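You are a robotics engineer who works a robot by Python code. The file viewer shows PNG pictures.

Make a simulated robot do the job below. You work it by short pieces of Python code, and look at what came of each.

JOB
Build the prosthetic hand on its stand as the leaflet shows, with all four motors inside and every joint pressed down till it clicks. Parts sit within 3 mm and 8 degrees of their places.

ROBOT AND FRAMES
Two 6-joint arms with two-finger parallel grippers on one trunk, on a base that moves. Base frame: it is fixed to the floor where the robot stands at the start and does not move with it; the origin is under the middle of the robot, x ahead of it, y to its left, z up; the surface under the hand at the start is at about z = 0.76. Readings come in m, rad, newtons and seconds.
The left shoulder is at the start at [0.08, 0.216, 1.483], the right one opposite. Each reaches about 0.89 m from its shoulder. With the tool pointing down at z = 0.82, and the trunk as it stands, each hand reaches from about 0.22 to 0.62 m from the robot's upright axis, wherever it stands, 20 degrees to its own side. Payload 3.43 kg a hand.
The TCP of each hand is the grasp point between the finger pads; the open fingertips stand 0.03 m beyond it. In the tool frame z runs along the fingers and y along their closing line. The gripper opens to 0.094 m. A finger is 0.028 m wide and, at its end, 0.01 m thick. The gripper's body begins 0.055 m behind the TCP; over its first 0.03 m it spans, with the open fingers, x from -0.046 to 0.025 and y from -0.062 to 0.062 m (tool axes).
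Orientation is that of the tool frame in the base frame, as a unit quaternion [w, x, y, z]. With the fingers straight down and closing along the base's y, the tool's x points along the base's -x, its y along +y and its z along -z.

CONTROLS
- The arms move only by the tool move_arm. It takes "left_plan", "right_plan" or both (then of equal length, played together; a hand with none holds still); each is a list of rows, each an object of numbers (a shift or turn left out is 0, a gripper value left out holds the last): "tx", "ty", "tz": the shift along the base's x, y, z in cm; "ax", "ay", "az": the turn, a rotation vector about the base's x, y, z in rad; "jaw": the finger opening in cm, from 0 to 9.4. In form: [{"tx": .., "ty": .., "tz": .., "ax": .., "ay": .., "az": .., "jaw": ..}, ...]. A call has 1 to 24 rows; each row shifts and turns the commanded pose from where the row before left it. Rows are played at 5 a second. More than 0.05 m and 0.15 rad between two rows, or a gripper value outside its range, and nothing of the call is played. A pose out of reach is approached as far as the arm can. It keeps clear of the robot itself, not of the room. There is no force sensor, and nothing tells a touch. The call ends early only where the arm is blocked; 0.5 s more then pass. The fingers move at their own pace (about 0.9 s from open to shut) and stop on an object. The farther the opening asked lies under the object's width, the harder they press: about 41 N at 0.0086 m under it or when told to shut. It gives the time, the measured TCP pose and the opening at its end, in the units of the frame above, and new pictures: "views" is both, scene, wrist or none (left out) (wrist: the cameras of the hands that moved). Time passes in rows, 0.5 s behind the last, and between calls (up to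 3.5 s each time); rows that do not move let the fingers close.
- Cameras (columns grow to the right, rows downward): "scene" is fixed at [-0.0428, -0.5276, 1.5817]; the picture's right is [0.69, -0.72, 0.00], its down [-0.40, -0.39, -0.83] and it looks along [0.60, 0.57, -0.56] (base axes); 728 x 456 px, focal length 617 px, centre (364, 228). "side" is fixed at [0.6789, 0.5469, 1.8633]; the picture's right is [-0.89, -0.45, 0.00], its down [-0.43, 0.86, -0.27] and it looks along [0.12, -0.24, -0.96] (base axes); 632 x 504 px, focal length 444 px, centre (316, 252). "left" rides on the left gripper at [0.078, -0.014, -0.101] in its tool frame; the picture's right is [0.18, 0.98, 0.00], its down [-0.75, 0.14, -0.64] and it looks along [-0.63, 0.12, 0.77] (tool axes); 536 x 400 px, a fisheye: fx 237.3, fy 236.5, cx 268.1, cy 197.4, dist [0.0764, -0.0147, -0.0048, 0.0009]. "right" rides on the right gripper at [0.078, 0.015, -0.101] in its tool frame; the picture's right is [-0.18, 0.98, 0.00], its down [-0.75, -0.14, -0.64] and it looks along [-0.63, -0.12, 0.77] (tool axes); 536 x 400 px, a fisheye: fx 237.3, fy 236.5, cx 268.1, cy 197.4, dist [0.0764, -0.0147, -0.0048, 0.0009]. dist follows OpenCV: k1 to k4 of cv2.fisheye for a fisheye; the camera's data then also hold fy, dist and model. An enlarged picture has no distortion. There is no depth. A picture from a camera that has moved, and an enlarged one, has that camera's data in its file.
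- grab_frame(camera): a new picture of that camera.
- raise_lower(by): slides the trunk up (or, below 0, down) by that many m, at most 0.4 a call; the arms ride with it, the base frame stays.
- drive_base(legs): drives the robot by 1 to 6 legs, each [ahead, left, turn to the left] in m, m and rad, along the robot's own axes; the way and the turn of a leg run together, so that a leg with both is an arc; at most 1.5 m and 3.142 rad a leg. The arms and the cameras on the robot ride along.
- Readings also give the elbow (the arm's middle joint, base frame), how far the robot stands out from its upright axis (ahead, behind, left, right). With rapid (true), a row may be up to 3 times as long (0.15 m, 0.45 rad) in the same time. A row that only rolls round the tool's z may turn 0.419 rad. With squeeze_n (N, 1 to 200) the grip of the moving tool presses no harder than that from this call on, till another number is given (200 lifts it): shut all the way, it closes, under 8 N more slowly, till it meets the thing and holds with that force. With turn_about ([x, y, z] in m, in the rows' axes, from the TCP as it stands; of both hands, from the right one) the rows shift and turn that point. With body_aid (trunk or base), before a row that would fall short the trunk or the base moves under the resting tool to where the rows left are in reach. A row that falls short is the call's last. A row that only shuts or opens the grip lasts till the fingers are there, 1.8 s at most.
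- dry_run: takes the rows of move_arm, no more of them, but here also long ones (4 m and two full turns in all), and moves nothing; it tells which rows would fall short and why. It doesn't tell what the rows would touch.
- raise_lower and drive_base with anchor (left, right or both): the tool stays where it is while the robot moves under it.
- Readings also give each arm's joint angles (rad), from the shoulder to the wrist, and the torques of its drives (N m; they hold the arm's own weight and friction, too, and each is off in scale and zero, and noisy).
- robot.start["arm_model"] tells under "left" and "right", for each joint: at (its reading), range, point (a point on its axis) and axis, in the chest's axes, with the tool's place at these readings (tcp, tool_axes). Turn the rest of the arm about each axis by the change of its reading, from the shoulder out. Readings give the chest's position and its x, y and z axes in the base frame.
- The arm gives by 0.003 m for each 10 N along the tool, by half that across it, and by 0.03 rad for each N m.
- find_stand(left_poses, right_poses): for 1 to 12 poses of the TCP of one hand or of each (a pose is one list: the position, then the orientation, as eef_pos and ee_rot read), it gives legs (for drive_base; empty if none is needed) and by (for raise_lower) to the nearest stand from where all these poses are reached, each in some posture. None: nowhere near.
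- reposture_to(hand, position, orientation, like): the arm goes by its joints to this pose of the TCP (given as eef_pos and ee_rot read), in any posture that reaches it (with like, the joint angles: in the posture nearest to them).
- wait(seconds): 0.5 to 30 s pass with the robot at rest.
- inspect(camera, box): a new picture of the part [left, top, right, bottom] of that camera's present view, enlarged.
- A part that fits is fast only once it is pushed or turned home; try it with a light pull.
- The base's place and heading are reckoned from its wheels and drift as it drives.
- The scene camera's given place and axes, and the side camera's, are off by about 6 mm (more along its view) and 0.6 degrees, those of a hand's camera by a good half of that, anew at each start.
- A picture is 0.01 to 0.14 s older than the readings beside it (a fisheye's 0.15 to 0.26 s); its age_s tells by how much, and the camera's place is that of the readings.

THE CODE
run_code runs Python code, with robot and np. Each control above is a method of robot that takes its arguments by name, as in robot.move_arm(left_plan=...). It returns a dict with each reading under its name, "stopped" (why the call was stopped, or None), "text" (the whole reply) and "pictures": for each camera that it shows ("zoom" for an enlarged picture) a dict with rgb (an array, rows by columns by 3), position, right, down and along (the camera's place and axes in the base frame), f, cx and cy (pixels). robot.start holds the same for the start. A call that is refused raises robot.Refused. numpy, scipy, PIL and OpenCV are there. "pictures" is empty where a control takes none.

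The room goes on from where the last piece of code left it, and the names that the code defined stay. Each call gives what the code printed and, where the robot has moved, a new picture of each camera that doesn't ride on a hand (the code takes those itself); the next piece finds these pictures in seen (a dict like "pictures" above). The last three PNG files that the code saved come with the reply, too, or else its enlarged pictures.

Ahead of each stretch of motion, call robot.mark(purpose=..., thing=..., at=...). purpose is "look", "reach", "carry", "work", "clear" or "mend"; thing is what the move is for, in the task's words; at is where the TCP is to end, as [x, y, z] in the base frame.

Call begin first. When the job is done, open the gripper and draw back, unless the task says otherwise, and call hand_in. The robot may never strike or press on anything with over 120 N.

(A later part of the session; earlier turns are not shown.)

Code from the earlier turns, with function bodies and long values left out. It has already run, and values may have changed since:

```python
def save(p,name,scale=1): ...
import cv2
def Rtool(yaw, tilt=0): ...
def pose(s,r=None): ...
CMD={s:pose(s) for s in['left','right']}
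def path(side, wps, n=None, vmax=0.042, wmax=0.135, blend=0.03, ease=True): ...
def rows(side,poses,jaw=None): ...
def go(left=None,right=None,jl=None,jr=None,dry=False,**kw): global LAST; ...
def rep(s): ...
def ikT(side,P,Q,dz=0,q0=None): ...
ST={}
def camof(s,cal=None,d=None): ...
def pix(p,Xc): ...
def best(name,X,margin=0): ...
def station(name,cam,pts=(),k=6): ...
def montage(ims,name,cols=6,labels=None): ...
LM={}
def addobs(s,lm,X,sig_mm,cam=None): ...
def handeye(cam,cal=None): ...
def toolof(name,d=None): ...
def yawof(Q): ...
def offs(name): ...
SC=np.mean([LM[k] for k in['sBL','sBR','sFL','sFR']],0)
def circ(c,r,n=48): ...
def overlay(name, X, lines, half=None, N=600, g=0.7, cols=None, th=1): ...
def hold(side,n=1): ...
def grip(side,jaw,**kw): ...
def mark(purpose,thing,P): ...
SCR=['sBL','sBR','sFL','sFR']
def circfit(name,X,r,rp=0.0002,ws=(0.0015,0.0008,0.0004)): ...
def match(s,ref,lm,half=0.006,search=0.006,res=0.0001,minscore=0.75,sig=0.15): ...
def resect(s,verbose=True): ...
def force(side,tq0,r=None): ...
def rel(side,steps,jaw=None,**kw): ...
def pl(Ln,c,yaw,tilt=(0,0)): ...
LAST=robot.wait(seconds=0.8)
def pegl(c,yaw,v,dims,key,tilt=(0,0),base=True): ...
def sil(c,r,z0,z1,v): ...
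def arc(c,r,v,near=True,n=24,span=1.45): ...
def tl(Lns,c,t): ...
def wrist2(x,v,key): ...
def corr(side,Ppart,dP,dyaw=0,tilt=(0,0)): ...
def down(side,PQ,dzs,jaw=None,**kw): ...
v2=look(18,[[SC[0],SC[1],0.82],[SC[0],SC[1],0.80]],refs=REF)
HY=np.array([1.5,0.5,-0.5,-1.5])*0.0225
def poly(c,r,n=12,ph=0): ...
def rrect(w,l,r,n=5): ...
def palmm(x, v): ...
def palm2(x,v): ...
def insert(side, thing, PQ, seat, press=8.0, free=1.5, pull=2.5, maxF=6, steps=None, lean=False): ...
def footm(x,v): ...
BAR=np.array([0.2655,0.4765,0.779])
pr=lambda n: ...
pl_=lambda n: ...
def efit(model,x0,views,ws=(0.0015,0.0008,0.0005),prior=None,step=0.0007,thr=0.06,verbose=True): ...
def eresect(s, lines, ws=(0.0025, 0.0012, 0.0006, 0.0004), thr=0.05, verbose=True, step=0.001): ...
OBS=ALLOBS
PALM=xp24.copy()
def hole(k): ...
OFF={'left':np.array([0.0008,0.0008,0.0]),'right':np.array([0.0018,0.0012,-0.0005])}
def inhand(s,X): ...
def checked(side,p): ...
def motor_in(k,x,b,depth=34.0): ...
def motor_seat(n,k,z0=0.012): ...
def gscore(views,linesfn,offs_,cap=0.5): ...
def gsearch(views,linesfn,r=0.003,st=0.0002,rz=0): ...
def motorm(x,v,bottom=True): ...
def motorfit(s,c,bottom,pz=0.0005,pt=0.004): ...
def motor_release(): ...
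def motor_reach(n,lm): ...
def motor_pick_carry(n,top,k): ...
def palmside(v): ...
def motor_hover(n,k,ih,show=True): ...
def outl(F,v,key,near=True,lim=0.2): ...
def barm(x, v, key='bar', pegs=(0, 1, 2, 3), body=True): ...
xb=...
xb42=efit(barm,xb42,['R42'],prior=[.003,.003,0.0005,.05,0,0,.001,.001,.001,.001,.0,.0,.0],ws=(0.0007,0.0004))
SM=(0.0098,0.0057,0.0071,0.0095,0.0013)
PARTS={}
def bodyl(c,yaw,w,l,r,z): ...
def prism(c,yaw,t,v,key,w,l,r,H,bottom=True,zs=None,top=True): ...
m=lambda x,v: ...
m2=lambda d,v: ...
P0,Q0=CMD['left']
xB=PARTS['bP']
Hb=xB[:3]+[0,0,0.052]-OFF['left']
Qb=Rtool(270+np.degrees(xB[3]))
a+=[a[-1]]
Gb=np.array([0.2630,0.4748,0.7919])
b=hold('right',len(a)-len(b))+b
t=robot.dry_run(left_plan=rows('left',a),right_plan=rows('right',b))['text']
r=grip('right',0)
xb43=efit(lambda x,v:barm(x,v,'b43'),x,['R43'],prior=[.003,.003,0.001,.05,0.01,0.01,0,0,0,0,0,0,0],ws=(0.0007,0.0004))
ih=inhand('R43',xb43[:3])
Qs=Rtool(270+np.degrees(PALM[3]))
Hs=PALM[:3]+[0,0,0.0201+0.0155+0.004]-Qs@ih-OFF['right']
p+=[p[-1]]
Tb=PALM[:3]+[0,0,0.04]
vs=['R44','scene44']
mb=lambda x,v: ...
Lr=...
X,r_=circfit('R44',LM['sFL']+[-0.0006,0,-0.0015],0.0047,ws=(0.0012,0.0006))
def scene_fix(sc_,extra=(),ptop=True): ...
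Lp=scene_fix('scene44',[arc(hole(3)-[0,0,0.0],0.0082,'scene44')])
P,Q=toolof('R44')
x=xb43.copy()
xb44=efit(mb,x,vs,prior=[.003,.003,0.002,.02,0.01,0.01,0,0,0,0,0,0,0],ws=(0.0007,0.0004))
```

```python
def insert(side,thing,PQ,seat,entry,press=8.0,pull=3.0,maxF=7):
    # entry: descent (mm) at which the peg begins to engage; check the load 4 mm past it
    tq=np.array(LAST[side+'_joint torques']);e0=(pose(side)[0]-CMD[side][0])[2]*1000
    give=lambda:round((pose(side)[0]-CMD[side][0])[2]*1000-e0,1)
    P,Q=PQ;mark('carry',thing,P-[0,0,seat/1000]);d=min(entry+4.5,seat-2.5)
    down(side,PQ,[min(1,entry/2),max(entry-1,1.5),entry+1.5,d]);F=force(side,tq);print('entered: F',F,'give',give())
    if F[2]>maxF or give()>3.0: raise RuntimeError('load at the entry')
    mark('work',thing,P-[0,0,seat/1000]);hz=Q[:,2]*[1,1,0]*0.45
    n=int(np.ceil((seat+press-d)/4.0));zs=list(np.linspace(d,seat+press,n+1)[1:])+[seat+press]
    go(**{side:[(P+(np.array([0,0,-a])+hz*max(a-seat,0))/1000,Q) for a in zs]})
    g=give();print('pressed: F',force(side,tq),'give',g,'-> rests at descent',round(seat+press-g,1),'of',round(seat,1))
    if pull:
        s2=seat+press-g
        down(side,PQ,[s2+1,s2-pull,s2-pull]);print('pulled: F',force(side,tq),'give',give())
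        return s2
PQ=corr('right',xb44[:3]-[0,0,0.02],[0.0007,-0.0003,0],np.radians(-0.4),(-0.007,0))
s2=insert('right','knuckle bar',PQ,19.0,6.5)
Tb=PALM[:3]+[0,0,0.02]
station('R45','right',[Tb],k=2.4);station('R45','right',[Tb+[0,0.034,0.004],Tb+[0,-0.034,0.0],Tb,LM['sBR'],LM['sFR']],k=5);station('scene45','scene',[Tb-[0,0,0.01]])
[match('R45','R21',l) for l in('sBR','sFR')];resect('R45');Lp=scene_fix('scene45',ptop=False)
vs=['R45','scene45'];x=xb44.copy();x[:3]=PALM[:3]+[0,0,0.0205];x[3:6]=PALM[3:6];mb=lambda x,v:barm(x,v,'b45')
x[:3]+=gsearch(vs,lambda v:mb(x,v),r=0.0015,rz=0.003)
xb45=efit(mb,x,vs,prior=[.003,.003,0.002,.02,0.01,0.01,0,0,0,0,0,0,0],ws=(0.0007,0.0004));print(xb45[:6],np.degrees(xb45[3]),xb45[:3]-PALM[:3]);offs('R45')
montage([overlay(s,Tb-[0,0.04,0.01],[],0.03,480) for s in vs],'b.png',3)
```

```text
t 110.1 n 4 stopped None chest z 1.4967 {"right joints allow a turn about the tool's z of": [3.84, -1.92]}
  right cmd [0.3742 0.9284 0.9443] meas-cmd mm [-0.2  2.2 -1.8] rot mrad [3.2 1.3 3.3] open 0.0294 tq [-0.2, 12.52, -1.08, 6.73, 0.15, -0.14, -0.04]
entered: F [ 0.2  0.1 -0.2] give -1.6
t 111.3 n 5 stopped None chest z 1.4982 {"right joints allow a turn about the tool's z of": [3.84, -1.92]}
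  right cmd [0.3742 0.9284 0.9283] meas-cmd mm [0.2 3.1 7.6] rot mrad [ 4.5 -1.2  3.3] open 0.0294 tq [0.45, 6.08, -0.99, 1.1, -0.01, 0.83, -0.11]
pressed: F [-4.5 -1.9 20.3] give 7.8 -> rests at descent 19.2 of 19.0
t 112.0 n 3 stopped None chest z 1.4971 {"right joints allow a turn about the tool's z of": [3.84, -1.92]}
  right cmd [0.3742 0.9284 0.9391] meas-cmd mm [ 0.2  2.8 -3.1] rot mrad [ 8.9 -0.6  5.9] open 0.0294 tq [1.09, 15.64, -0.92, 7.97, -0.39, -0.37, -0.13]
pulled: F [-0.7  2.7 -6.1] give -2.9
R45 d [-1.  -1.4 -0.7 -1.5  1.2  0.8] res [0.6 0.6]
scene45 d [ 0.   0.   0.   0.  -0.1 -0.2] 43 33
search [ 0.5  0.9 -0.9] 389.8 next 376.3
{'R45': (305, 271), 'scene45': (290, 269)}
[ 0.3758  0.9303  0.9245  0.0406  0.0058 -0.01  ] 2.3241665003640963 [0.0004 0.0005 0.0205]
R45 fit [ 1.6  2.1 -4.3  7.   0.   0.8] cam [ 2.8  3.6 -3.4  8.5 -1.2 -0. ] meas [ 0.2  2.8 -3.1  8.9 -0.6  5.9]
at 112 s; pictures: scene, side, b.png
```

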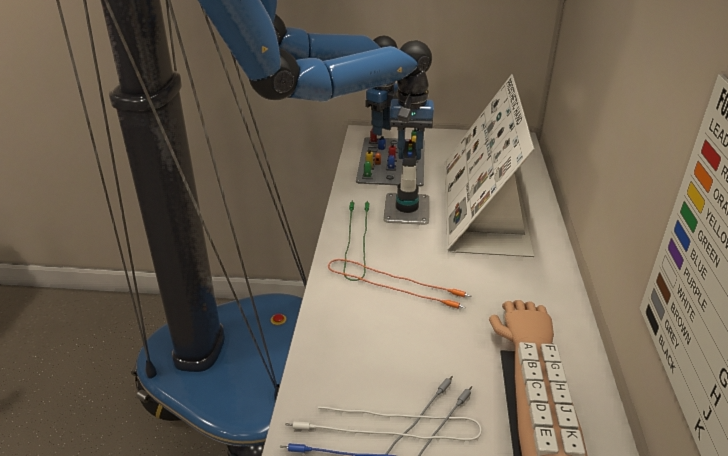

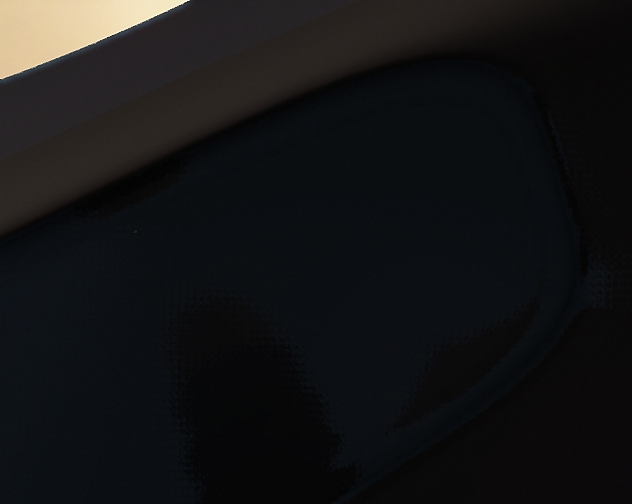

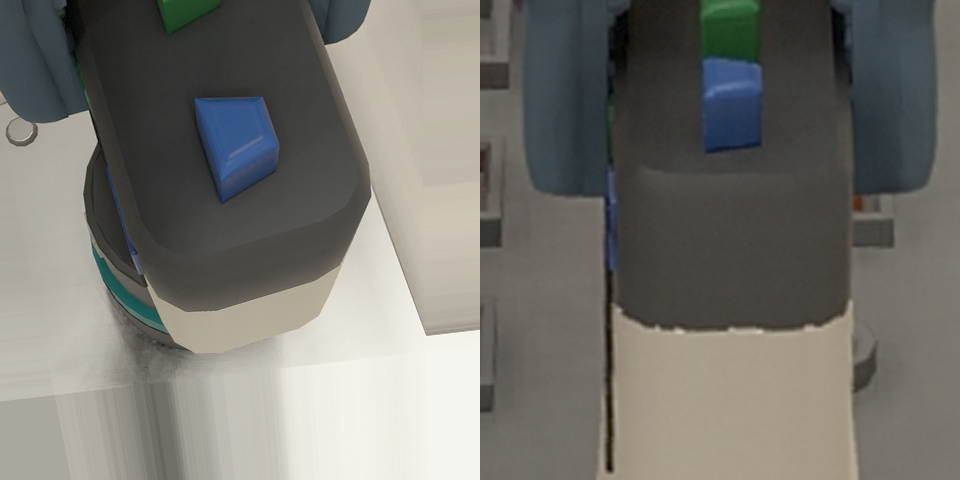

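```python
BARP=xb45.copy();BARP[4:6]=[0.002,-0.002];BARP[:3]=[0.3756,0.9302,0.9243]
h,Rh=handeye('right');full=ST['R45']['full']
pts=np.array([[0.376,0.896,0.93],[0.376,0.896,0.985],[0.374,0.964,0.99],[0.373,0.995,0.87],[0.373,1.01,0.93],[0.334,0.877,0.769],[0.3315,0.982,0.769]])
res=[]
for az in(20,30,40):
  for t in(35,45,55):
    for D in(0.16,0.20):
      for z in(0.90,0.94,0.98):
        P=np.array([0.375-D*np.cos(np.radians(az)),0.95-D*np.sin(np.radians(az)),z]);Q=Rtool(180+az,t)
        q,e=ikT('right',P,Q)
        if e<0.5 and abs(q[4])<1.9 and q[2]<2.4:
            uv=pix(full,(pts-(P+Q@h))@(Q@Rh));res.append((az,t,D,z,q,np.round(uv).astype(int).tolist()))
for r_ in res:
    uv=np.array(r_[5])
    if uv[:5,1].max()<240 and uv[:,1].min()>5: print(r_)
```

```text
(20, 45, 0.16, 0.98, array([-1.09, -0.41,  2.02, -0.59, -1.06,  0.91]), [[236, 170], [241, 218], [300, 215], [309, 118], [328, 163], [211, 33], [296, 35]])
(20, 45, 0.2, 0.98, array([-1.24, -0.49,  2.07, -0.67, -1.13,  1.07]), [[244, 176], [249, 218], [300, 215], [308, 130], [324, 169], [221, 53], [297, 54]])
(20, 55, 0.16, 0.94, array([-1.17, -0.42,  1.81, -0.92, -0.88,  1.27]), [[236, 182], [244, 230], [301, 224], [311, 122], [329, 169], [202, 30], [299, 29]])
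(20, 55, 0.2, 0.94, array([-1.35, -0.48,  1.85, -0.98, -1.01,  1.43]), [[244, 181], [250, 223], [300, 218], [309, 128], [325, 170], [214, 48], [298, 46]])
(20, 55, 0.2, 0.98, array([-1.35, -0.51,  1.99, -0.92, -1.07,  1.32]), [[239, 151], [245, 193], [296, 189], [304, 101], [321, 142], [211, 22], [293, 21]])
(30, 35, 0.16, 0.98, array([-0.81, -0.42,  2.1 , -0.2 , -1.09,  0.35]), [[241, 190], [245, 239], [303, 239], [310, 148], [327, 191], [228, 55], [304, 70]])
(30, 45, 0.16, 0.98, array([-0.86, -0.49,  2.07, -0.33, -0.85,  0.48]), [[237, 167], [243, 217], [299, 215], [306, 121], [324, 165], [219, 25], [300, 39]])
(30, 45, 0.2, 0.98, array([-0.95, -0.6 ,  2.12, -0.43, -0.84,  0.63]), [[245, 174], [250, 217], [299, 215], [306, 132], [321, 171], [228, 47], [300, 57]])
(30, 55, 0.16, 0.94, array([-0.91, -0.51,  1.86, -0.68, -0.54,  0.85]), [[238, 182], [246, 232], [300, 224], [308, 123], [325, 170], [211, 23], [303, 32]])
(30, 55, 0.2, 0.94, array([-1.04, -0.6 ,  1.9 , -0.85, -0.59,  1.09]), [[245, 181], [252, 224], [299, 218], [306, 130], [321, 170], [222, 42], [302, 49]])
(30, 55, 0.2, 0.98, array([-1.04, -0.64,  2.05, -0.74, -0.66,  0.95]), [[240, 149], [247, 193], [295, 189], [302, 103], [317, 143], [219, 16], [296, 24]])
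(40, 45, 0.16, 0.98, array([-0.55, -0.51,  2.08,  0.12, -0.79, -0.17]), [[240, 165], [246, 217], [298, 215], [303, 123], [319, 167], [229, 19], [302, 43]])
(40, 45, 0.2, 0.98, array([-0.52, -0.62,  2.13,  0.17, -0.74, -0.24]), [[248, 172], [253, 217], [298, 215], [303, 134], [316, 172], [237, 41], [302, 61]])
(40, 55, 0.16, 0.94, array([-0.54, -0.53,  1.87,  0.3 , -0.4 , -0.36]), [[241, 181], [249, 233], [299, 223], [304, 125], [320, 170], [222, 16], [305, 36]])
(40, 55, 0.2, 0.94, array([-0.49, -0.63,  1.91,  0.45, -0.37, -0.54]), [[248, 181], [255, 225], [299, 218], [303, 131], [317, 171], [232, 37], [304, 52]])
(40, 55, 0.2, 0.98, array([-0.49, -0.67,  2.06,  0.35, -0.47, -0.43]), [[243, 148], [250, 193], [295, 189], [299, 104], [313, 144], [228, 10], [298, 28]])
at 112 s; pictures: none, as the robot has not moved
```

```python
def proxm(x,v,key,H,bottom=True,pegb=True):
    return pegl(x[:3],x[3],v,SM,key,x[4:6],base=pegb)+prism(x[:3],x[3],x[4:6],v,key,0.0182,0.0182,0.0049,H,bottom=bottom,zs=None if bottom else H-0.008)
def proxfit(s,x0,H,bottom=False,r=0.003,pz=0.0,pt=0.0,py=0.05):
    vs=[s] if isinstance(s,str) else s;key='p'+vs[0]
    x=np.r_[x0[:4],0,0] if len(x0)<6 else np.array(x0,float);m=lambda x,v:proxm(x,v,key,H,bottom)
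    x[:3]+=gsearch(vs,lambda v:m(x,v),r=r,rz=0.002 if len(vs)>1 else 0)
    x=efit(m,x,vs,prior=[.002,.002,pz,py,pt,pt],ws=(0.0008,0.0005));return x,m
station('L46','left',[xB[:3]-[0,0,0.012]],k=5);station('L46','left',[PARTS['pu'][:3]-[0,0,0.01],[0.256,1.283,0.795],[0.376,1.286,0.79],[0.378,1.234,0.79],[0.32,1.18,0.79],LM['tFL'],LM['tBL'],[0.257,1.23,0.77]],k=5.5)
x,m=proxfit('L46',xB,0.030,True);print(x,np.degrees(x[3]),x[:3]-xB[:3]);offs('L46');xB46=x
montage([overlay('L46',x[:3]-[0,0,0.012],m(x,'L46'),0.03,440),cv2.resize(ST['L46']['full']['rgb'],(590,440))],'a.png',2)
```

```text
search [-1.6  2.6  0. ] 101.1 next 98.8
{'L46': (174, 105)}
[ 0.2826  1.245   0.796  -2.0952  0.      0.    ] -120.04717512829784 [-0.0013  0.0024  0.    ]
L46 fit [-1.   4.3 -0.3 -1.6 -1.1  4.9] cam [-1.   4.3 -0.3 -1.6 -1.1  4.9] meas [ 0.9  2.9  0.6 -2.  -0.3  1.9]
at 112 s; pictures: a.png
```

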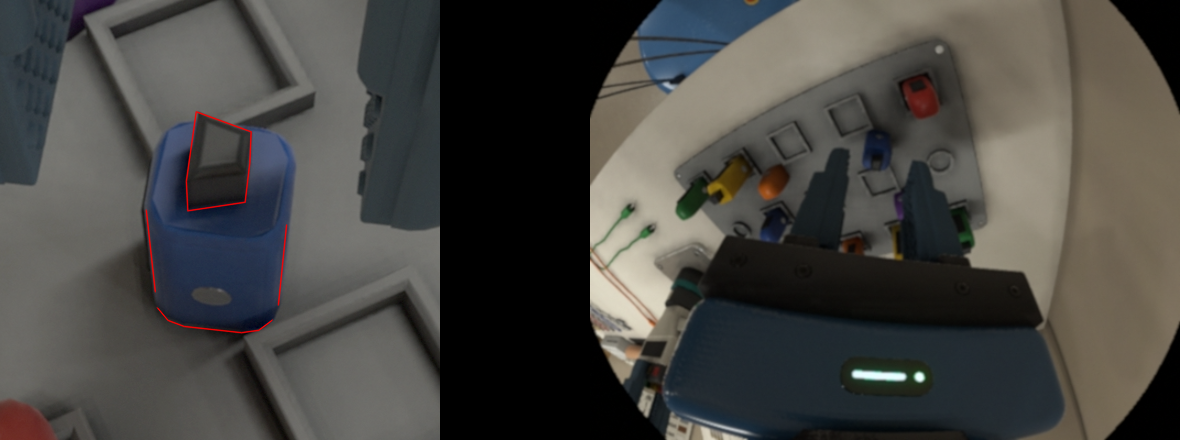

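```python
def bpeg(k): return pl([[0,HY[k],0]],BARP[:3],BARP[3],BARP[4:6])[0]
P0,Q0=CMD['right'];PR=np.array([0.202,0.85,0.98]);QR=Rtool(210,45)
mark('clear','knuckle bar',PR)
go(right=[(P0-[0,0,0.0028],Q0)],jr=4.8)
if LAST['right_opening']<0.044: grip('right',4.8)
b=path('right',[(P0+[0,0,0.038],None),([0.30,0.88,0.99],Rtool(245,18)),(PR,QR)],blend=0.025)
G=np.array([0.2836,1.2407,0.796-0.016+0.0294]);Qb=Rtool(270-120.3)
a=path('left',[(G,Qb)],n=6);a=hold('left',len(b)-6)+a
t=robot.dry_run(left_plan=rows('left',a),right_plan=rows('right',b))['text'];print(t,len(b));assert 'every row' in t
mark('reach','blue lower finger part',G)
go(a,b,jl=3.4,jr=[4.8,4.8,4.8,9.4])
r=grip('left',0)
station('L47','left',[xB[:3]-[0,0,0.012]],k=4.5)
x,m=proxfit('L47',xB46,0.030,True);ih=inhand('L47',x[:3]);dy=yawof(toolof('L47')[1])-np.degrees(x[3]);print(x,ih,dy)
ims=[overlay('L47',x[:3]-[0,0,0.012],m(x,'L47'),0.027,440)]
assert 0.014<r['left_opening']<0.021
Qs=Rtool(270+np.degrees(BARP[3]));Hs=bpeg(3)+[0,0,0.030+0.0095+0.004]-Qs@ih-[0.001,0,0]
mark('carry','blue lower finger part',Hs-[0,0,0.0135])
p=path('left',[([G[0],G[1],0.87],None),([0.36,1.04,1.0],Rtool(235)),(Hs+[0,0.006,0.016],Qs),(Hs,None)],blend=0.03);p+=[p[-1]];print(len(p))
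go(left=checked('left',p))
X=bpeg(3)+[0,0,0.02]
station('L48','left',[X,X+[0,0,0.02],bpeg(1),LM['sBR'],LM['sFR']],k=5);station('scene48','scene',[X-[0,0,0.02]]);station('R48','right',[X,bpeg(1),PALM[:3]-[0,-0.05,0.02],LM['sFR'],LM['sFL'],LM['sBR'],LM['sBL']])
save(ST['R48']['full'],'a.png',1.4)
montage([overlay(s,X,[],0.035,440) for s in['L48','scene48','R48']],'b.png',3)
```

```text
t 112.8 n 1 stopped None chest z 1.4986 {"right joints allow a turn about the tool's z of": [3.84, -1.92]}
  right cmd [0.3742 0.9284 0.9363] meas-cmd mm [ 1.6  3.2 -0.7] rot mrad [ 0.  -1.9  3.3] open 0.0486 tq [-0.69, 13.28, -1.03, 5.94, 0.08, -0.31, -0.02]
every row is in reach 13
t 116.0 n 13 stopped None chest z 1.4985 {"left joints allow a turn about the tool's z of": [1.92, -4.014], "right joints allow a turn about the tool's z of": [2.269, -3.491]}
  left cmd [0.2836 1.2407 0.8094] meas-cmd mm [0.3 0.7 1.6] rot mrad [ 0.4 -2.   2.1] open 0.0343 tq [-0.75, 9.28, -1.88, 7.86, -0.16, 0.13, -0.23]
  right cmd [0.202 0.85  0.98 ] meas-cmd mm [ 1.5  4.2 -0.5] rot mrad [-3.2 -3.9  3.7] open 0.0938 tq [-0.61, -1.5, -0.97, 6.83, -0.23, 0.6, -0.04]
t 116.7 n 1 stopped None chest z 1.4985 {"left joints allow a turn about the tool's z of": [1.92, -4.014]}
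  left cmd [0.2836 1.2407 0.8094] meas-cmd mm [0.3 0.7 1.4] rot mrad [ 0.4 -2.   2.1] open 0.0176 tq [-0.52, 10.72, -2.05, 7.78, -0.1, 0.03, -0.21]
search [ 0.  -2.4  0. ] 93.6 next 90.5
{'L47': (171, 153)}
[ 0.2826  1.2427  0.796  -2.1395  0.      0.    ] [0.0007 0.0001 0.0148] 272.6033360837739
21
t 121.1 n 21 stopped None chest z 1.4985 {"left joints allow a turn about the tool's z of": [5.061, -0.873]}
  left cmd [0.376  0.8972 0.9825] meas-cmd mm [-0.8 -0.3  0.6] rot mrad [-1.3  2.5  0.9] open 0.0176 tq [-0.18, 15.25, -1.85, 8.93, -0.01, 0.2, -0.22]
at 121 s; pictures: scene, side, a.png, b.png
```

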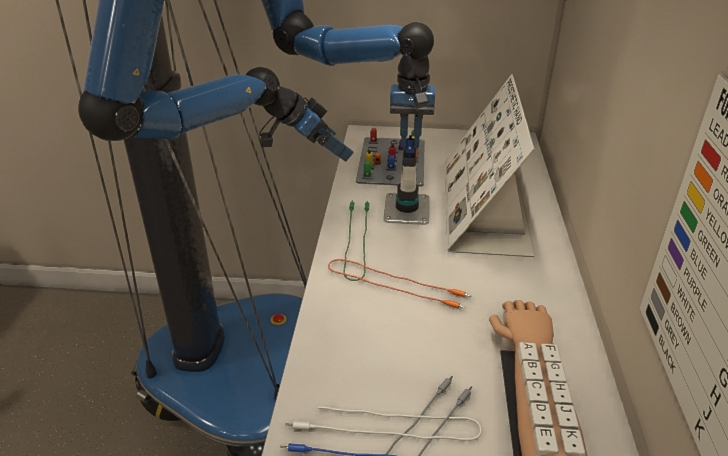

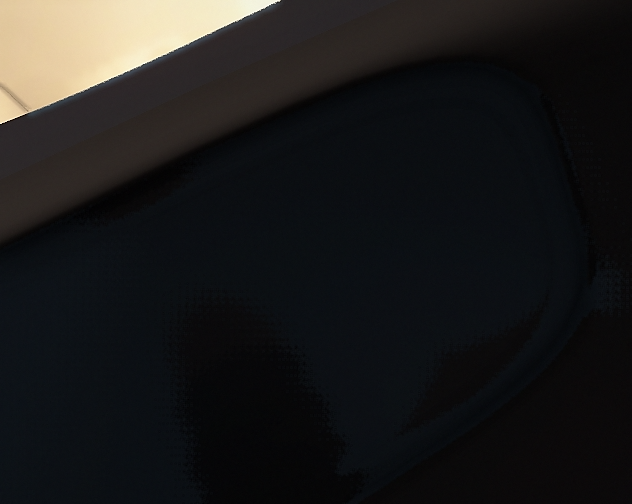

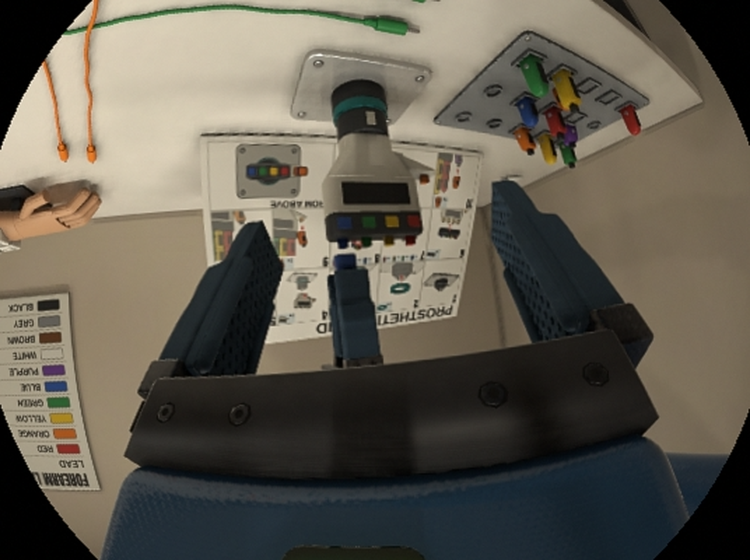

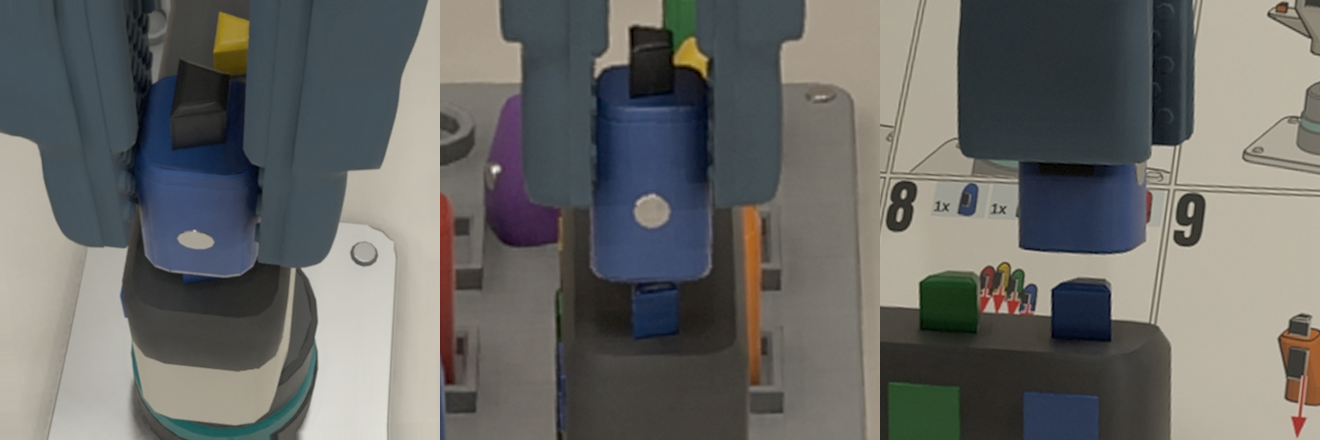

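```python
def presect(s,lines,r=0.003):
    # coarse shift across the view, then fine
    c,Rc=camof(s);ctr=np.concatenate([np.array(l) for l in lines]).mean(0);a=ctr-c;a/=np.linalg.norm(a);e1=np.cross(a,[0,0,1.]);e1/=np.linalg.norm(e1);e2=np.cross(a,e1)
    g=np.arange(-r,r+1e-9,0.0002);O=np.array([i*e1+j*e2 for i in g for j in g]);sc=gscore([s],lambda v:lines,O);o=O[sc.argmax()]
    if s.startswith('scene'): ST[s]['d']=ST[s]['d']+np.r_[0,0,0,-np.cross(a,o)/np.linalg.norm(ctr-c)]
    else: ST[s]['d']=ST[s]['d']-np.r_[o,0,0,0]
    eresect(s,lines,ws=(0.0007,0.0004))
def barlines(v,pegs,body=True): return barm(BARP,v,'BAR',pegs,body)
def screwobs(s,lms):
    for l in lms:
        if best(s,LM[l]) is None or best(s,LM[l]) is ST[s]['full']: continue
        X0=LM[l]-[0,0,0.0016];lines=lambda v:[circ(X0,0.0048,24)]
        g=np.arange(-0.002,0.00201,0.0002);O=np.array([[a,b,0] for a in g for b in g]);sc=gscore([s],lines,O);i=sc.argmax()
        if sc[i]>14: addobs(s,l,LM[l]+O[i],0.25);print(l,np.round(O[i]*1000,1),round(sc[i],1),end='; ')
presect('R48',barlines('R48',(0,1,2,3)))
ST['scene48']['d']=ST['scene45']['d'].copy();presect('scene48',barlines('scene48',(3,)),r=0.0015)
screwobs('L48',['sBR','sFR']);resect('L48');eresect('L48',barlines('L48',(),True),ws=(0.001,0.0006))
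def held(x,v,key,H):
    if v[0]=='R': return prism(x[:3],x[3],x[4:6],v,key,0.0182,0.0182,0.0049,H)[:-2]+[np.array([l[0],l[0]+(l[1]-l[0])*(H-0.019)/(H-0.0025)]) for l in prism(x[:3],x[3],x[4:6],v,key,0.0182,0.0182,0.0049,H)[-2:]]
    return proxm(x,v,key,H)
def heldfit(vs,x0,H,fn=held):
    key='h'+vs[0];x=np.array(x0,float);m=lambda x,v:fn(x,v,key,H)
    x[:3]+=gsearch(vs,lambda v:m(x,v),r=0.0024,st=0.0003,rz=0.0025)
    x=efit(m,x,vs,prior=[.002,.002,.002,.04,.015,.015],ws=(0.0008,0.0005,0.0004))
    return x,m
vs=['L48','scene48','R48'];P,Q=toolof('L48')
x,m=heldfit(vs,np.r_[P+Q@ih,np.radians(yawof(Q)-270),0,0],0.030)
b=pl([[0,0,-0.030]],x[:3],x[3],x[4:6])[0];print(x,np.degrees(x[3]),'bottom-peg',np.round((b-bpeg(3))*1000,1),'in hand',inhand('L48',x[:3]));offs('L48')
montage([overlay(s,X,m(x,s)+barlines(s,(3,)),0.03,440) for s in vs],'b.png',3)
```

```text
R48 d [ 0.4 -1.4 -0.2  0.2  0.7 -2. ] 245 230
scene48 d [ 0.1 -0.  -0.  -0.2 -0.3 -0.5] 77 76
sBR [-2.  1.  0.] 42.3; sFR [-2.   0.8  0. ] 43.7; L48 d [ 1.3 -0.6 -0.1 -0.9 -1.8 -0.6] res [0.5 0.3]
L48 d [ 1.1 -0.6 -0.2 -0.7 -2.2 -0.4] 6 1
search [ 0.3 -0.9  2. ] 218.8 next 202.5
{'L48': (169, 145), 'scene48': (130, 75), 'R48': (62, 61)}
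[0.3759 0.8964 0.9702 0.0179 0.0031 0.0136] 1.0243183499948958 bottom-peg [-1.5  0.  16. ] in hand [ 0.0017 -0.0002  0.0128]
L48 fit [-0.5  0.9  0.5 -1.1  2.   3.5] cam [-1.8  1.6  0.7 -0.4  4.2  3.9] meas [-0.8 -0.3  0.6 -1.3  2.5  0.9]
at 121 s; pictures: b.png
```

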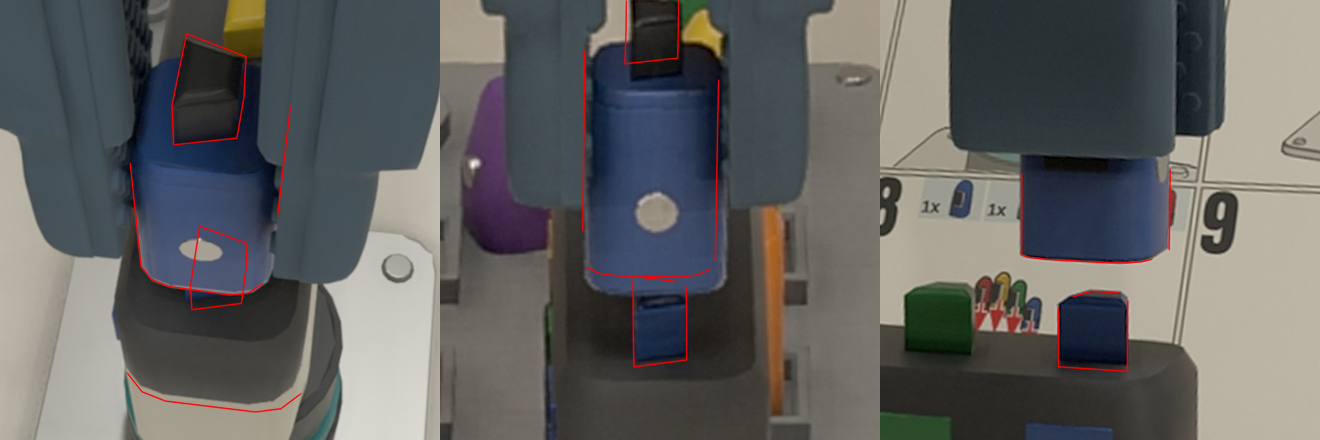

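```python
def settle(): 
    global LAST;LAST=robot.wait(seconds=0.5)
def shots(n,X,up=0.02,extraL=()):
    station('L%d'%n,'left',[X,X+[0,0,up],LM['sBR'],LM['sFR'],LM['sBL'],LM['sFL']]+list(extraL),k=5);station('scene%d'%n,'scene',[X-[0,0,0.01]])
    station('R%d'%n,'right',[X,bpeg(1)+[0,0,0.0],PALM[:3]-[0,-0.05,0.02]]);return ['L%d'%n,'scene%d'%n,'R%d'%n]
settle()
vs=shots(49,X,extraL=[bpeg(3)-[0,0.012,0.02]])
def pegsonly(v,pegs):
    return barm(BARP,v,'BAR',pegs,False)
presect('R49',barlines('R49',(0,1,2,3)))
ST['scene49']['d']=ST['scene48']['d'].copy();presect('scene49',barlines('scene49',(3,)),r=0.0015)
screwobs('L49',['sBR','sFR']);resect('L49')
P,Q=toolof('L49')
x,m=heldfit(vs,np.r_[P+Q@ih,np.radians(yawof(Q)-270),0,0],0.030)
b=pl([[0,0,-0.030]],x[:3],x[3],x[4:6])[0];print(x,np.degrees(x[3]),'bottom-peg',np.round((b-bpeg(3))*1000,1),'in hand',inhand('L49',x[:3]));offs('L49')
montage([overlay(s,X,m(x,s)+barlines(s,(2,3) if s[0]=='R' else (3,)),0.03,440) for s in vs],'b.png',3)
montage([overlay('R49',BARP[:3]-[0,0,0.005],barlines('R49',(0,1,2,3)),0.052,900)],'a.png')
```

```text
R49 d [ 0.4 -1.  -0.3  0.4  0.7 -1.6] 252 227
scene49 d [ 0.1 -0.  -0.  -0.3 -0.2 -0.4] 78 76
sBR [-2.   1.6  0. ] 44.8; sFR [-2.   1.6  0. ] 44.2; L49 d [ 1.3 -1.  -0.1 -1.5 -1.9 -0.3] res [0.4 0.2]
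search [ 0.3 -0.  -0.3] 240.1 next 232.9
{'L49': (158, 107), 'scene49': (169, 136), 'R49': (43, 40)}
[0.376  0.8964 0.9679 0.0047 0.0122 0.0167] 0.2697007970318519 bottom-peg [-1.5  0.3 13.7] in hand [ 0.0012 -0.0003  0.0152]
L49 fit [-0.3  0.4  0.6 -2.   2.4  2.5] cam [-1.8  1.6  0.8 -0.5  4.2  2.7] meas [-0.9 -0.2  0.8  0.6  1.9  0.9]
at 122 s; pictures: scene, side, b.png, a.png
```

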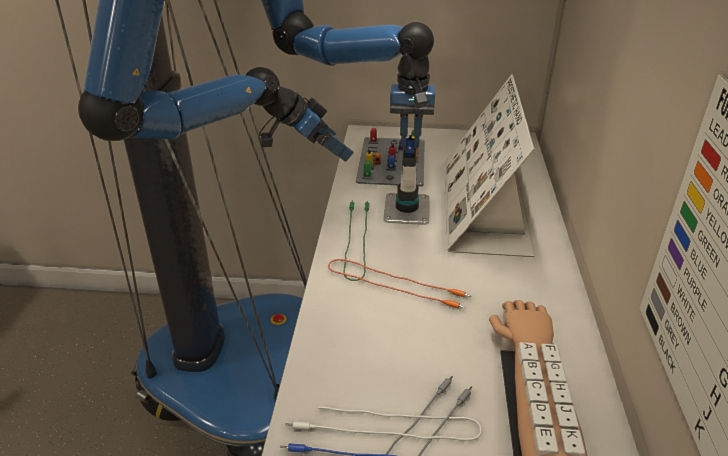

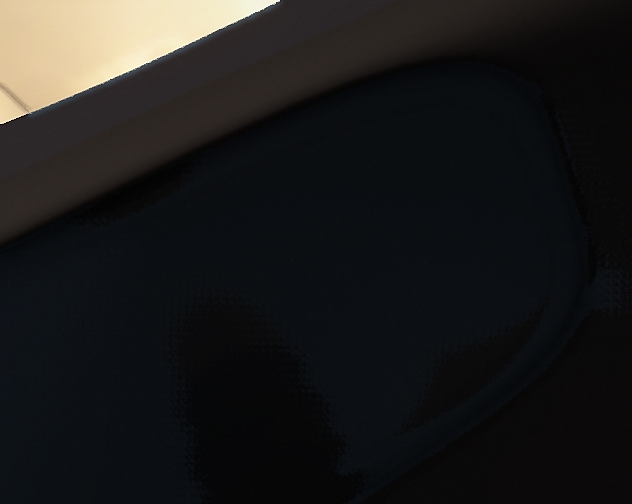

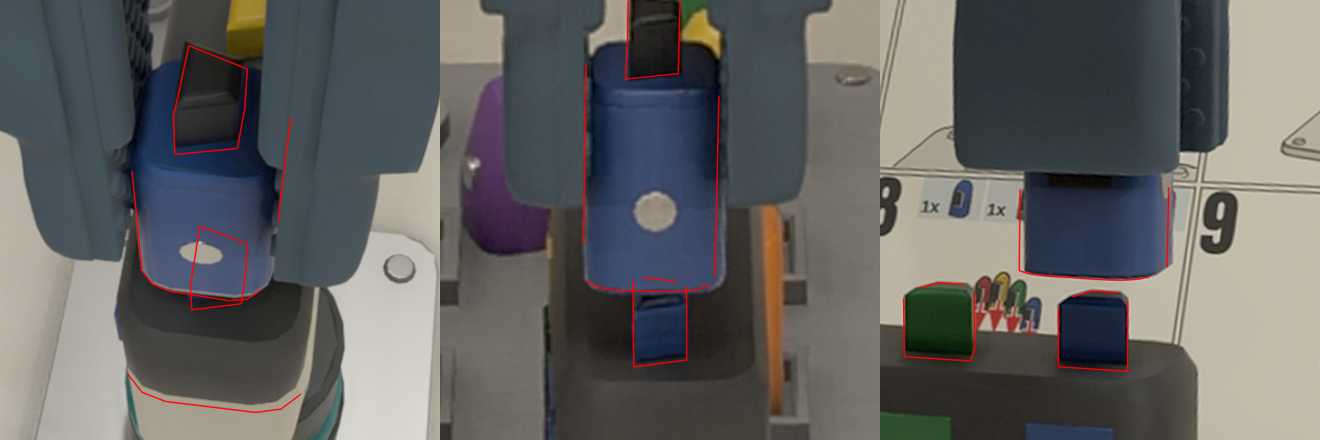

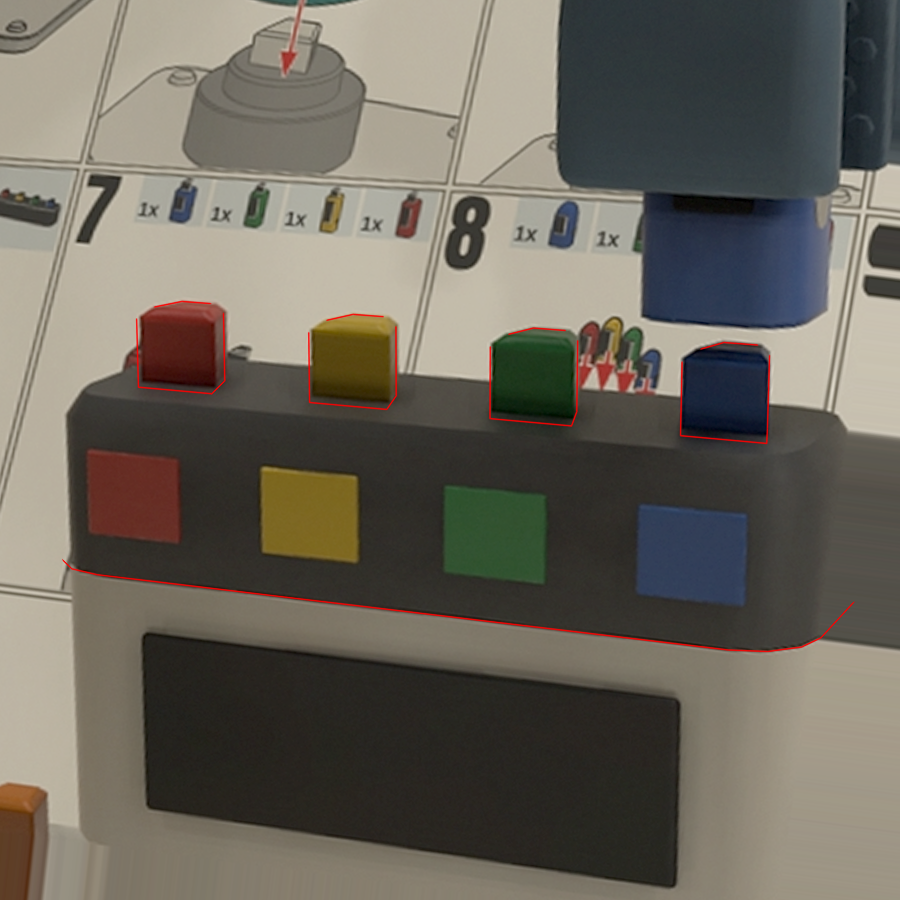

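```python
def bar3(x,v):
    # dims shared; each view group has its own pose
    base={'side0':xb,'scene1':xb,'R42':xb42,'R49':BARP,'scene49':BARP}[v];i={'side0':0,'scene1':0,'R42':1,'R49':2,'scene49':2}[v]
    y=base.copy();y[6:]=x[:7];y[:3]+=x[7+3*i:10+3*i]
    return barm(y,v,{'R49':'BAR','scene49':'BAR'}.get(v,'bar'),(3,) if v=='scene49' else (0,1,2,3))
q=efit(bar3,np.r_[BARP[6:],np.zeros(9)],['side0','scene1','R42','R49','scene49'],prior=[.001]*7+[.001]*9,ws=(0.001,0.0006,0.0004));print(q*1000)
BARP[6:]=q[:7];BARP[2]=PALM[2]+q[6];SM=(*q[:4],0.0013)
presect('R49',barlines('R49',(0,1,2,3)),r=0.001);presect('scene49',barlines('scene49',(3,)),r=0.001)
def held(x,v,key,H):
    Ls=prism(x[:3],x[3],x[4:6],v,key,0.0182,0.0182,0.0049,H)
    if v[0]=='L': return [l+x[6:9] for l in Ls[:-2]+pegl(x[:3],x[3],v,SM,key,x[4:6])]
    Ls=Ls[:-2]+[np.array([l[0],l[0]+(l[1]-l[0])*(H-0.019)/(H-0.0025)]) for l in Ls[-2:]]
    return Ls+(pegl(x[:3],x[3],v,SM,key,x[4:6]) if v[0]=='s' else [])
def heldfit(vs,x0,H,fn=held):
    key='h'+vs[0];x=np.r_[x0[:6],0,0,0];m=lambda x,v:fn(x,v,key,H)
    o=gsearch(vs[1:],lambda v:m(x,v),r=0.003,st=0.0002,rz=0.003);x[:3]+=o;x[6:9]-=o
    x[6:9]+=gsearch(vs[:1],lambda v:m(x,v),r=0.002)
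    x=efit(m,x,vs,prior=[.002,.002,.002,.04,.006,.006,.001,.001,.001],ws=(0.0007,0.0004))
    return x,m
P,Q=toolof('L49')
x,m=heldfit(vs,np.r_[P+Q@ih,np.radians(yawof(Q)-271.5),0,0],0.030)
b=pl([[0,0,-0.030]],x[:3],x[3],x[4:6])[0];print(x,np.degrees(x[3]),'bottom-peg',np.round((b-bpeg(3))*1000,1))
montage([overlay(s,X,m(x,s)+barlines(s,(2,3) if s[0]=='R' else (3,)),0.03,440) for s in vs],'b.png',3)
```

```text
{'side0': (318, 318), 'scene1': (411, 411), 'R42': (306, 304), 'R49': (399, 377), 'scene49': (110, 107)}
[ 9.8412  6.007   7.1846  9.0795 30.0098 92.0087 20.9682 -0.1969 -0.0434  0.4372  0.1174 -0.2997  0.9369  0.1054 -0.0321  0.6554]
R49 d [-0.  -1.2 -0.2  0.6  0.5 -1.5] 278 266
scene49 d [ 0.1 -0.  -0.  -0.2 -0.2 -0.4] 77 74
search [ 0.8 -0.8 -0.3] 136.4 next 132.7
search [0. 0. 0.] 56.4 next 41.2
{'L49': (94, 76), 'scene49': (123, 123), 'R49': (63, 55)}
[ 0.3764  0.8963  0.9679  0.0449 -0.0033 -0.0002 -0.0008  0.0007  0.0004] 2.5704701657469444 bottom-peg [-0.5 -0.2 13. ]
at 122 s; pictures: b.png
```

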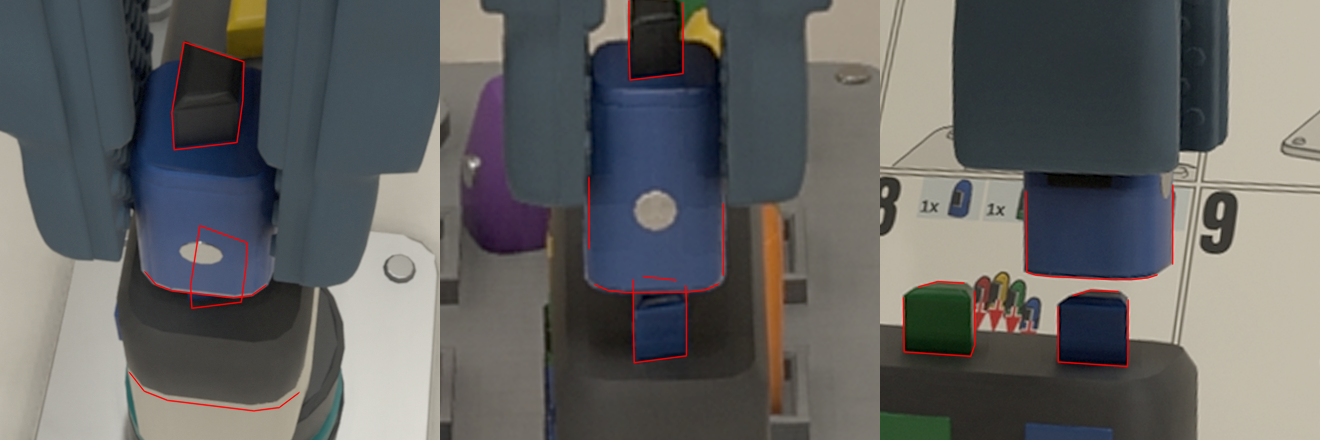

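```python
def seat_part(thing,x,b,T,yawT,press=7.0,extra=(0,0)):
    d=T-b;PQ=corr('left',b,[d[0]+extra[0],d[1]+extra[1],0],yawT-x[3]);seat=-d[2]*1000
    return insert('left',thing,PQ,seat,seat-9.0,press=press)
s2=seat_part('blue lower finger part',x,b,bpeg(3),BARP[3],extra=(0.0002,0))
def shots2(n,X):
    station('scene%d'%n,'scene',[X-[0,0,0.005]]);station('R%d'%n,'right',[X,bpeg(1),PALM[:3]-[0,-0.05,0.02]]);return ['scene%d'%n,'R%d'%n]
v2=shots2(50,bpeg(3)+[0,0,0.01]);ST['scene50']['d']=ST['scene49']['d'].copy();presect('R50',barlines('R50',(0,1,2)))
montage([overlay(s,bpeg(3)+[0,0,0.008],[],0.025,440) for s in v2],'b.png',3)
```

```text
t 122.8 n 4 stopped None chest z 1.4971 {"left joints allow a turn about the tool's z of": [5.061, -0.873]}
  left cmd [0.3768 0.8975 0.974 ] meas-cmd mm [0.5 0.2 4.1] rot mrad [-2.5 -1.3  5.2] open 0.0176 tq [-0.1, 11.55, -1.87, 5.92, -0.09, 0.03, -0.26]
entered: F [ 0.  -0.7  7.5] give 3.3
Traceback (most recent call last):
  File "code76", line 5, in <module>
    s2=seat_part('blue lower finger part',x,b,bpeg(3),BARP[3],extra=(0.0002,0))
  File "code76", line 4, in seat_part
    return insert('left',thing,PQ,seat,seat-9.0,press=press)
  File "code69", line 8, in insert
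    if F[2]>maxF or give()>3.0: raise RuntimeError('load at the entry')
                                ^^^^^^^^^^^^^^^^^^^^^^^^^^^^^^^^^^^^^^^
RuntimeError: load at the entry
at 123 s; pictures: scene, side
```

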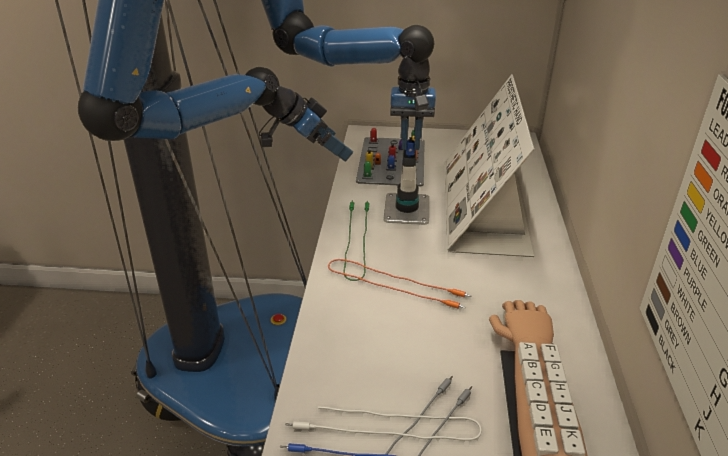

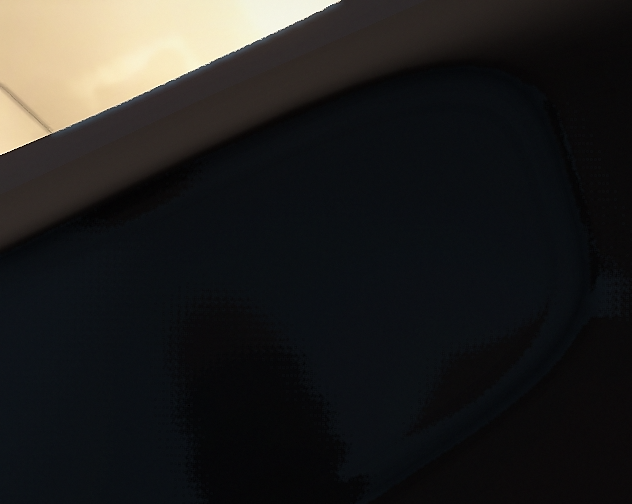

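```python
def measure(n,X,T,H,x0,pegsR,pegS,fn=held,show=True):
    vs=shots(n,X);L_,S_,R2=vs
    ST[S_]['d']=ST['scene49']['d'].copy()
    if pegS: presect(S_,pegS(S_),r=0.001)
    presect(R2,pegsR(R2))
    P,Q=toolof(L_)
    x,m=heldfit(vs,x0,H,fn)
    b=pl([[0,0,-H]],x[:3],x[3],x[4:6])[0];print(x,round(np.degrees(x[3]),2),'bottom-peg',np.round((b-T)*1000,1))
    if show: montage([overlay(s,X,m(x,s)+(pegsR(s) if s[0]=='R' else (pegS(s) if pegS and s[0]=='s' else [])),0.028,440) for s in vs],'b.png',3)
    return x,b
x0=x.copy();x0[:3]+=[0.001,0.0003,-0.005]
x,b=measure(50,bpeg(3)+[0,0,0.018],bpeg(3),0.030,x0,lambda v:barlines(v,(0,1,2)),lambda v:barlines(v,()))
offs('L50')
```

```text
scene50 d [ 0.1 -0.  -0.  -0.1 -0.2 -0.3] 38 37
R50 d [ 0.3  0.3 -0.2 -0.5  0.4  0.4] 236 225
search [ 0.4  0.8 -0.9] 135.9 next 131.9
search [-2.   1.2  0. ] 46.9 next 39.3
{'L50': (93, 82), 'scene50': (119, 112), 'R50': (64, 60)}
[ 0.3776  0.8974  0.9621  0.0495 -0.0043 -0.0007 -0.0025  0.0005  0.0009] 2.84 bottom-peg [0.7 0.8 7.2]
L50 fit [-1.7  1.2  3.6 -2.4  0.4  7.7] cam [-1.7  1.2  3.6 -2.4  0.4  7.7] meas [ 0.5  0.2  4.1 -2.5 -1.3  5.2]
at 123 s; pictures: b.png
```

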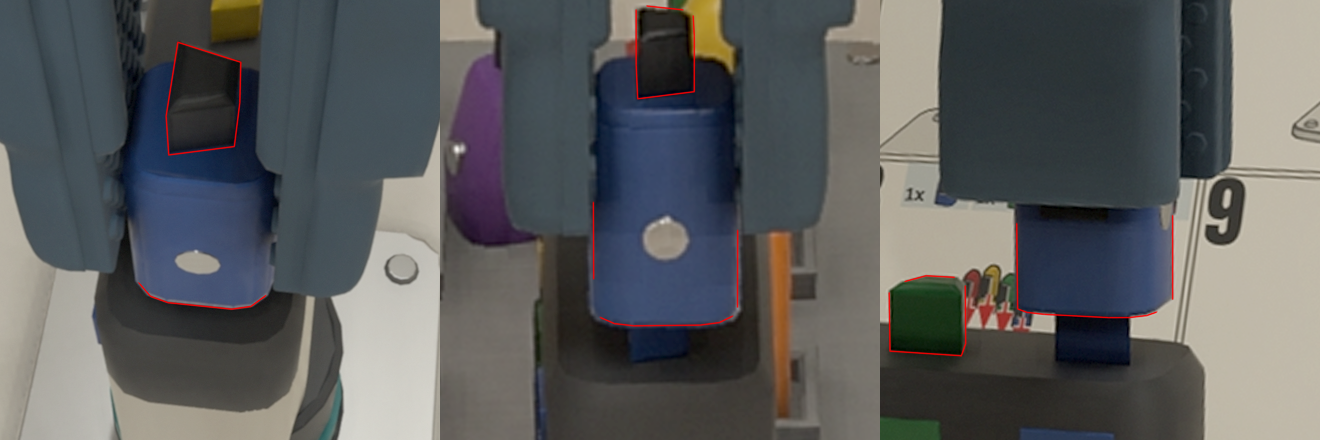

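```python
TQ0=np.array([-0.18,15.25,-1.85,8.93,-0.01,0.2,-0.22])
mark('mend','blue lower finger part',CMD['left'][0])
rel('left',[(-0.8,-0.9,1.0),(0,0,-1.0)]);F=force('left',TQ0);g=(pose('left')[0]-CMD['left'][0])[2]*1000;print(F,g)
def press_home(thing,PQ,d,seat,tq,e0,press=7.0,pull=3.0,side='left'):
    give=lambda:round((pose(side)[0]-CMD[side][0])[2]*1000-e0,1)
    P,Q=PQ;mark('work',thing,P-[0,0,seat/1000]);hz=Q[:,2]*[1,1,0]*0.45
    n=int(np.ceil((seat+press-d)/4.0));zs=list(np.linspace(d,seat+press,n+1)[1:])+[seat+press]
    go(**{side:[(P+(np.array([0,0,-a])+hz*max(a-seat,0))/1000,Q) for a in zs]})
    g=give();s2=seat+press-g;print('pressed: F',force(side,tq),'give',g,'-> rests at descent',round(s2,1),'of',round(seat,1))
    down(side,PQ,[s2+1,s2-pull,s2-pull]);print('pulled: F',force(side,tq),'give',give())
    return s2
if g<2.2:
    P,Q=CMD['left'];press_home('blue lower finger part',(P+[0,0,0.0085],Q),8.5,13.0,TQ0,0.3)
    v2=shots2(51,bpeg(3)+[0,0,0.01]);ST['scene51']['d']=ST['scene49']['d'].copy();presect('R51',barlines('R51',(0,1,2)))
    montage([overlay(s,bpeg(3)+[0,0,0.008],[],0.025,440) for s in v2],'b.png',3)
```

```text
t 123.6 n 2 stopped None chest z 1.4969 {"left joints allow a turn about the tool's z of": [5.061, -0.873]}
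  left cmd [0.376  0.8966 0.974 ] meas-cmd mm [0.5 1.8 0.5] rot mrad [-0.6  4.4  7. ] open 0.0176 tq [-0.21, 16.34, -1.92, 8.58, -0.15, 0.15, -0.13]
[-0.3 -0.3 -0.3] 0.48668036567289796
t 124.4 n 4 stopped None chest z 1.4984 {"left joints allow a turn about the tool's z of": [5.061, -0.873]}
  left cmd [0.376  0.8966 0.9625] meas-cmd mm [1.1 0.7 7.5] rot mrad [ 3.2 -3.2  5.2] open 0.0176 tq [-0.82, 8.13, -1.82, 2.71, 0.04, 0.06, -0.27]
pressed: F [ 0.6  0.5 17.9] give 7.2 -> rests at descent 12.8 of 13.0
t 125.1 n 3 stopped None chest z 1.4977 {"left joints allow a turn about the tool's z of": [5.061, -0.873]}
  left cmd [0.376  0.8966 0.9727] meas-cmd mm [ 0.8  2.2 -2.2] rot mrad [1.3 3.8 5.2] open 0.0176 tq [-0.04, 18.46, -2.0, 11.1, -0.09, 0.02, -0.3]
pulled: F [ 0.5 -0.7 -7.7] give -2.5
Traceback (most recent call last):
  File "code78", line 15, in <module>
    v2=shots2(51,bpeg(3)+[0,0,0.01]);ST['scene51']['d']=ST['scene49']['d'].copy();presect('R51',barlines('R51',(0,1,2)))
       ^^^^^^
NameError: name 'shots2' is not defined
at 125 s; pictures: scene, side
```

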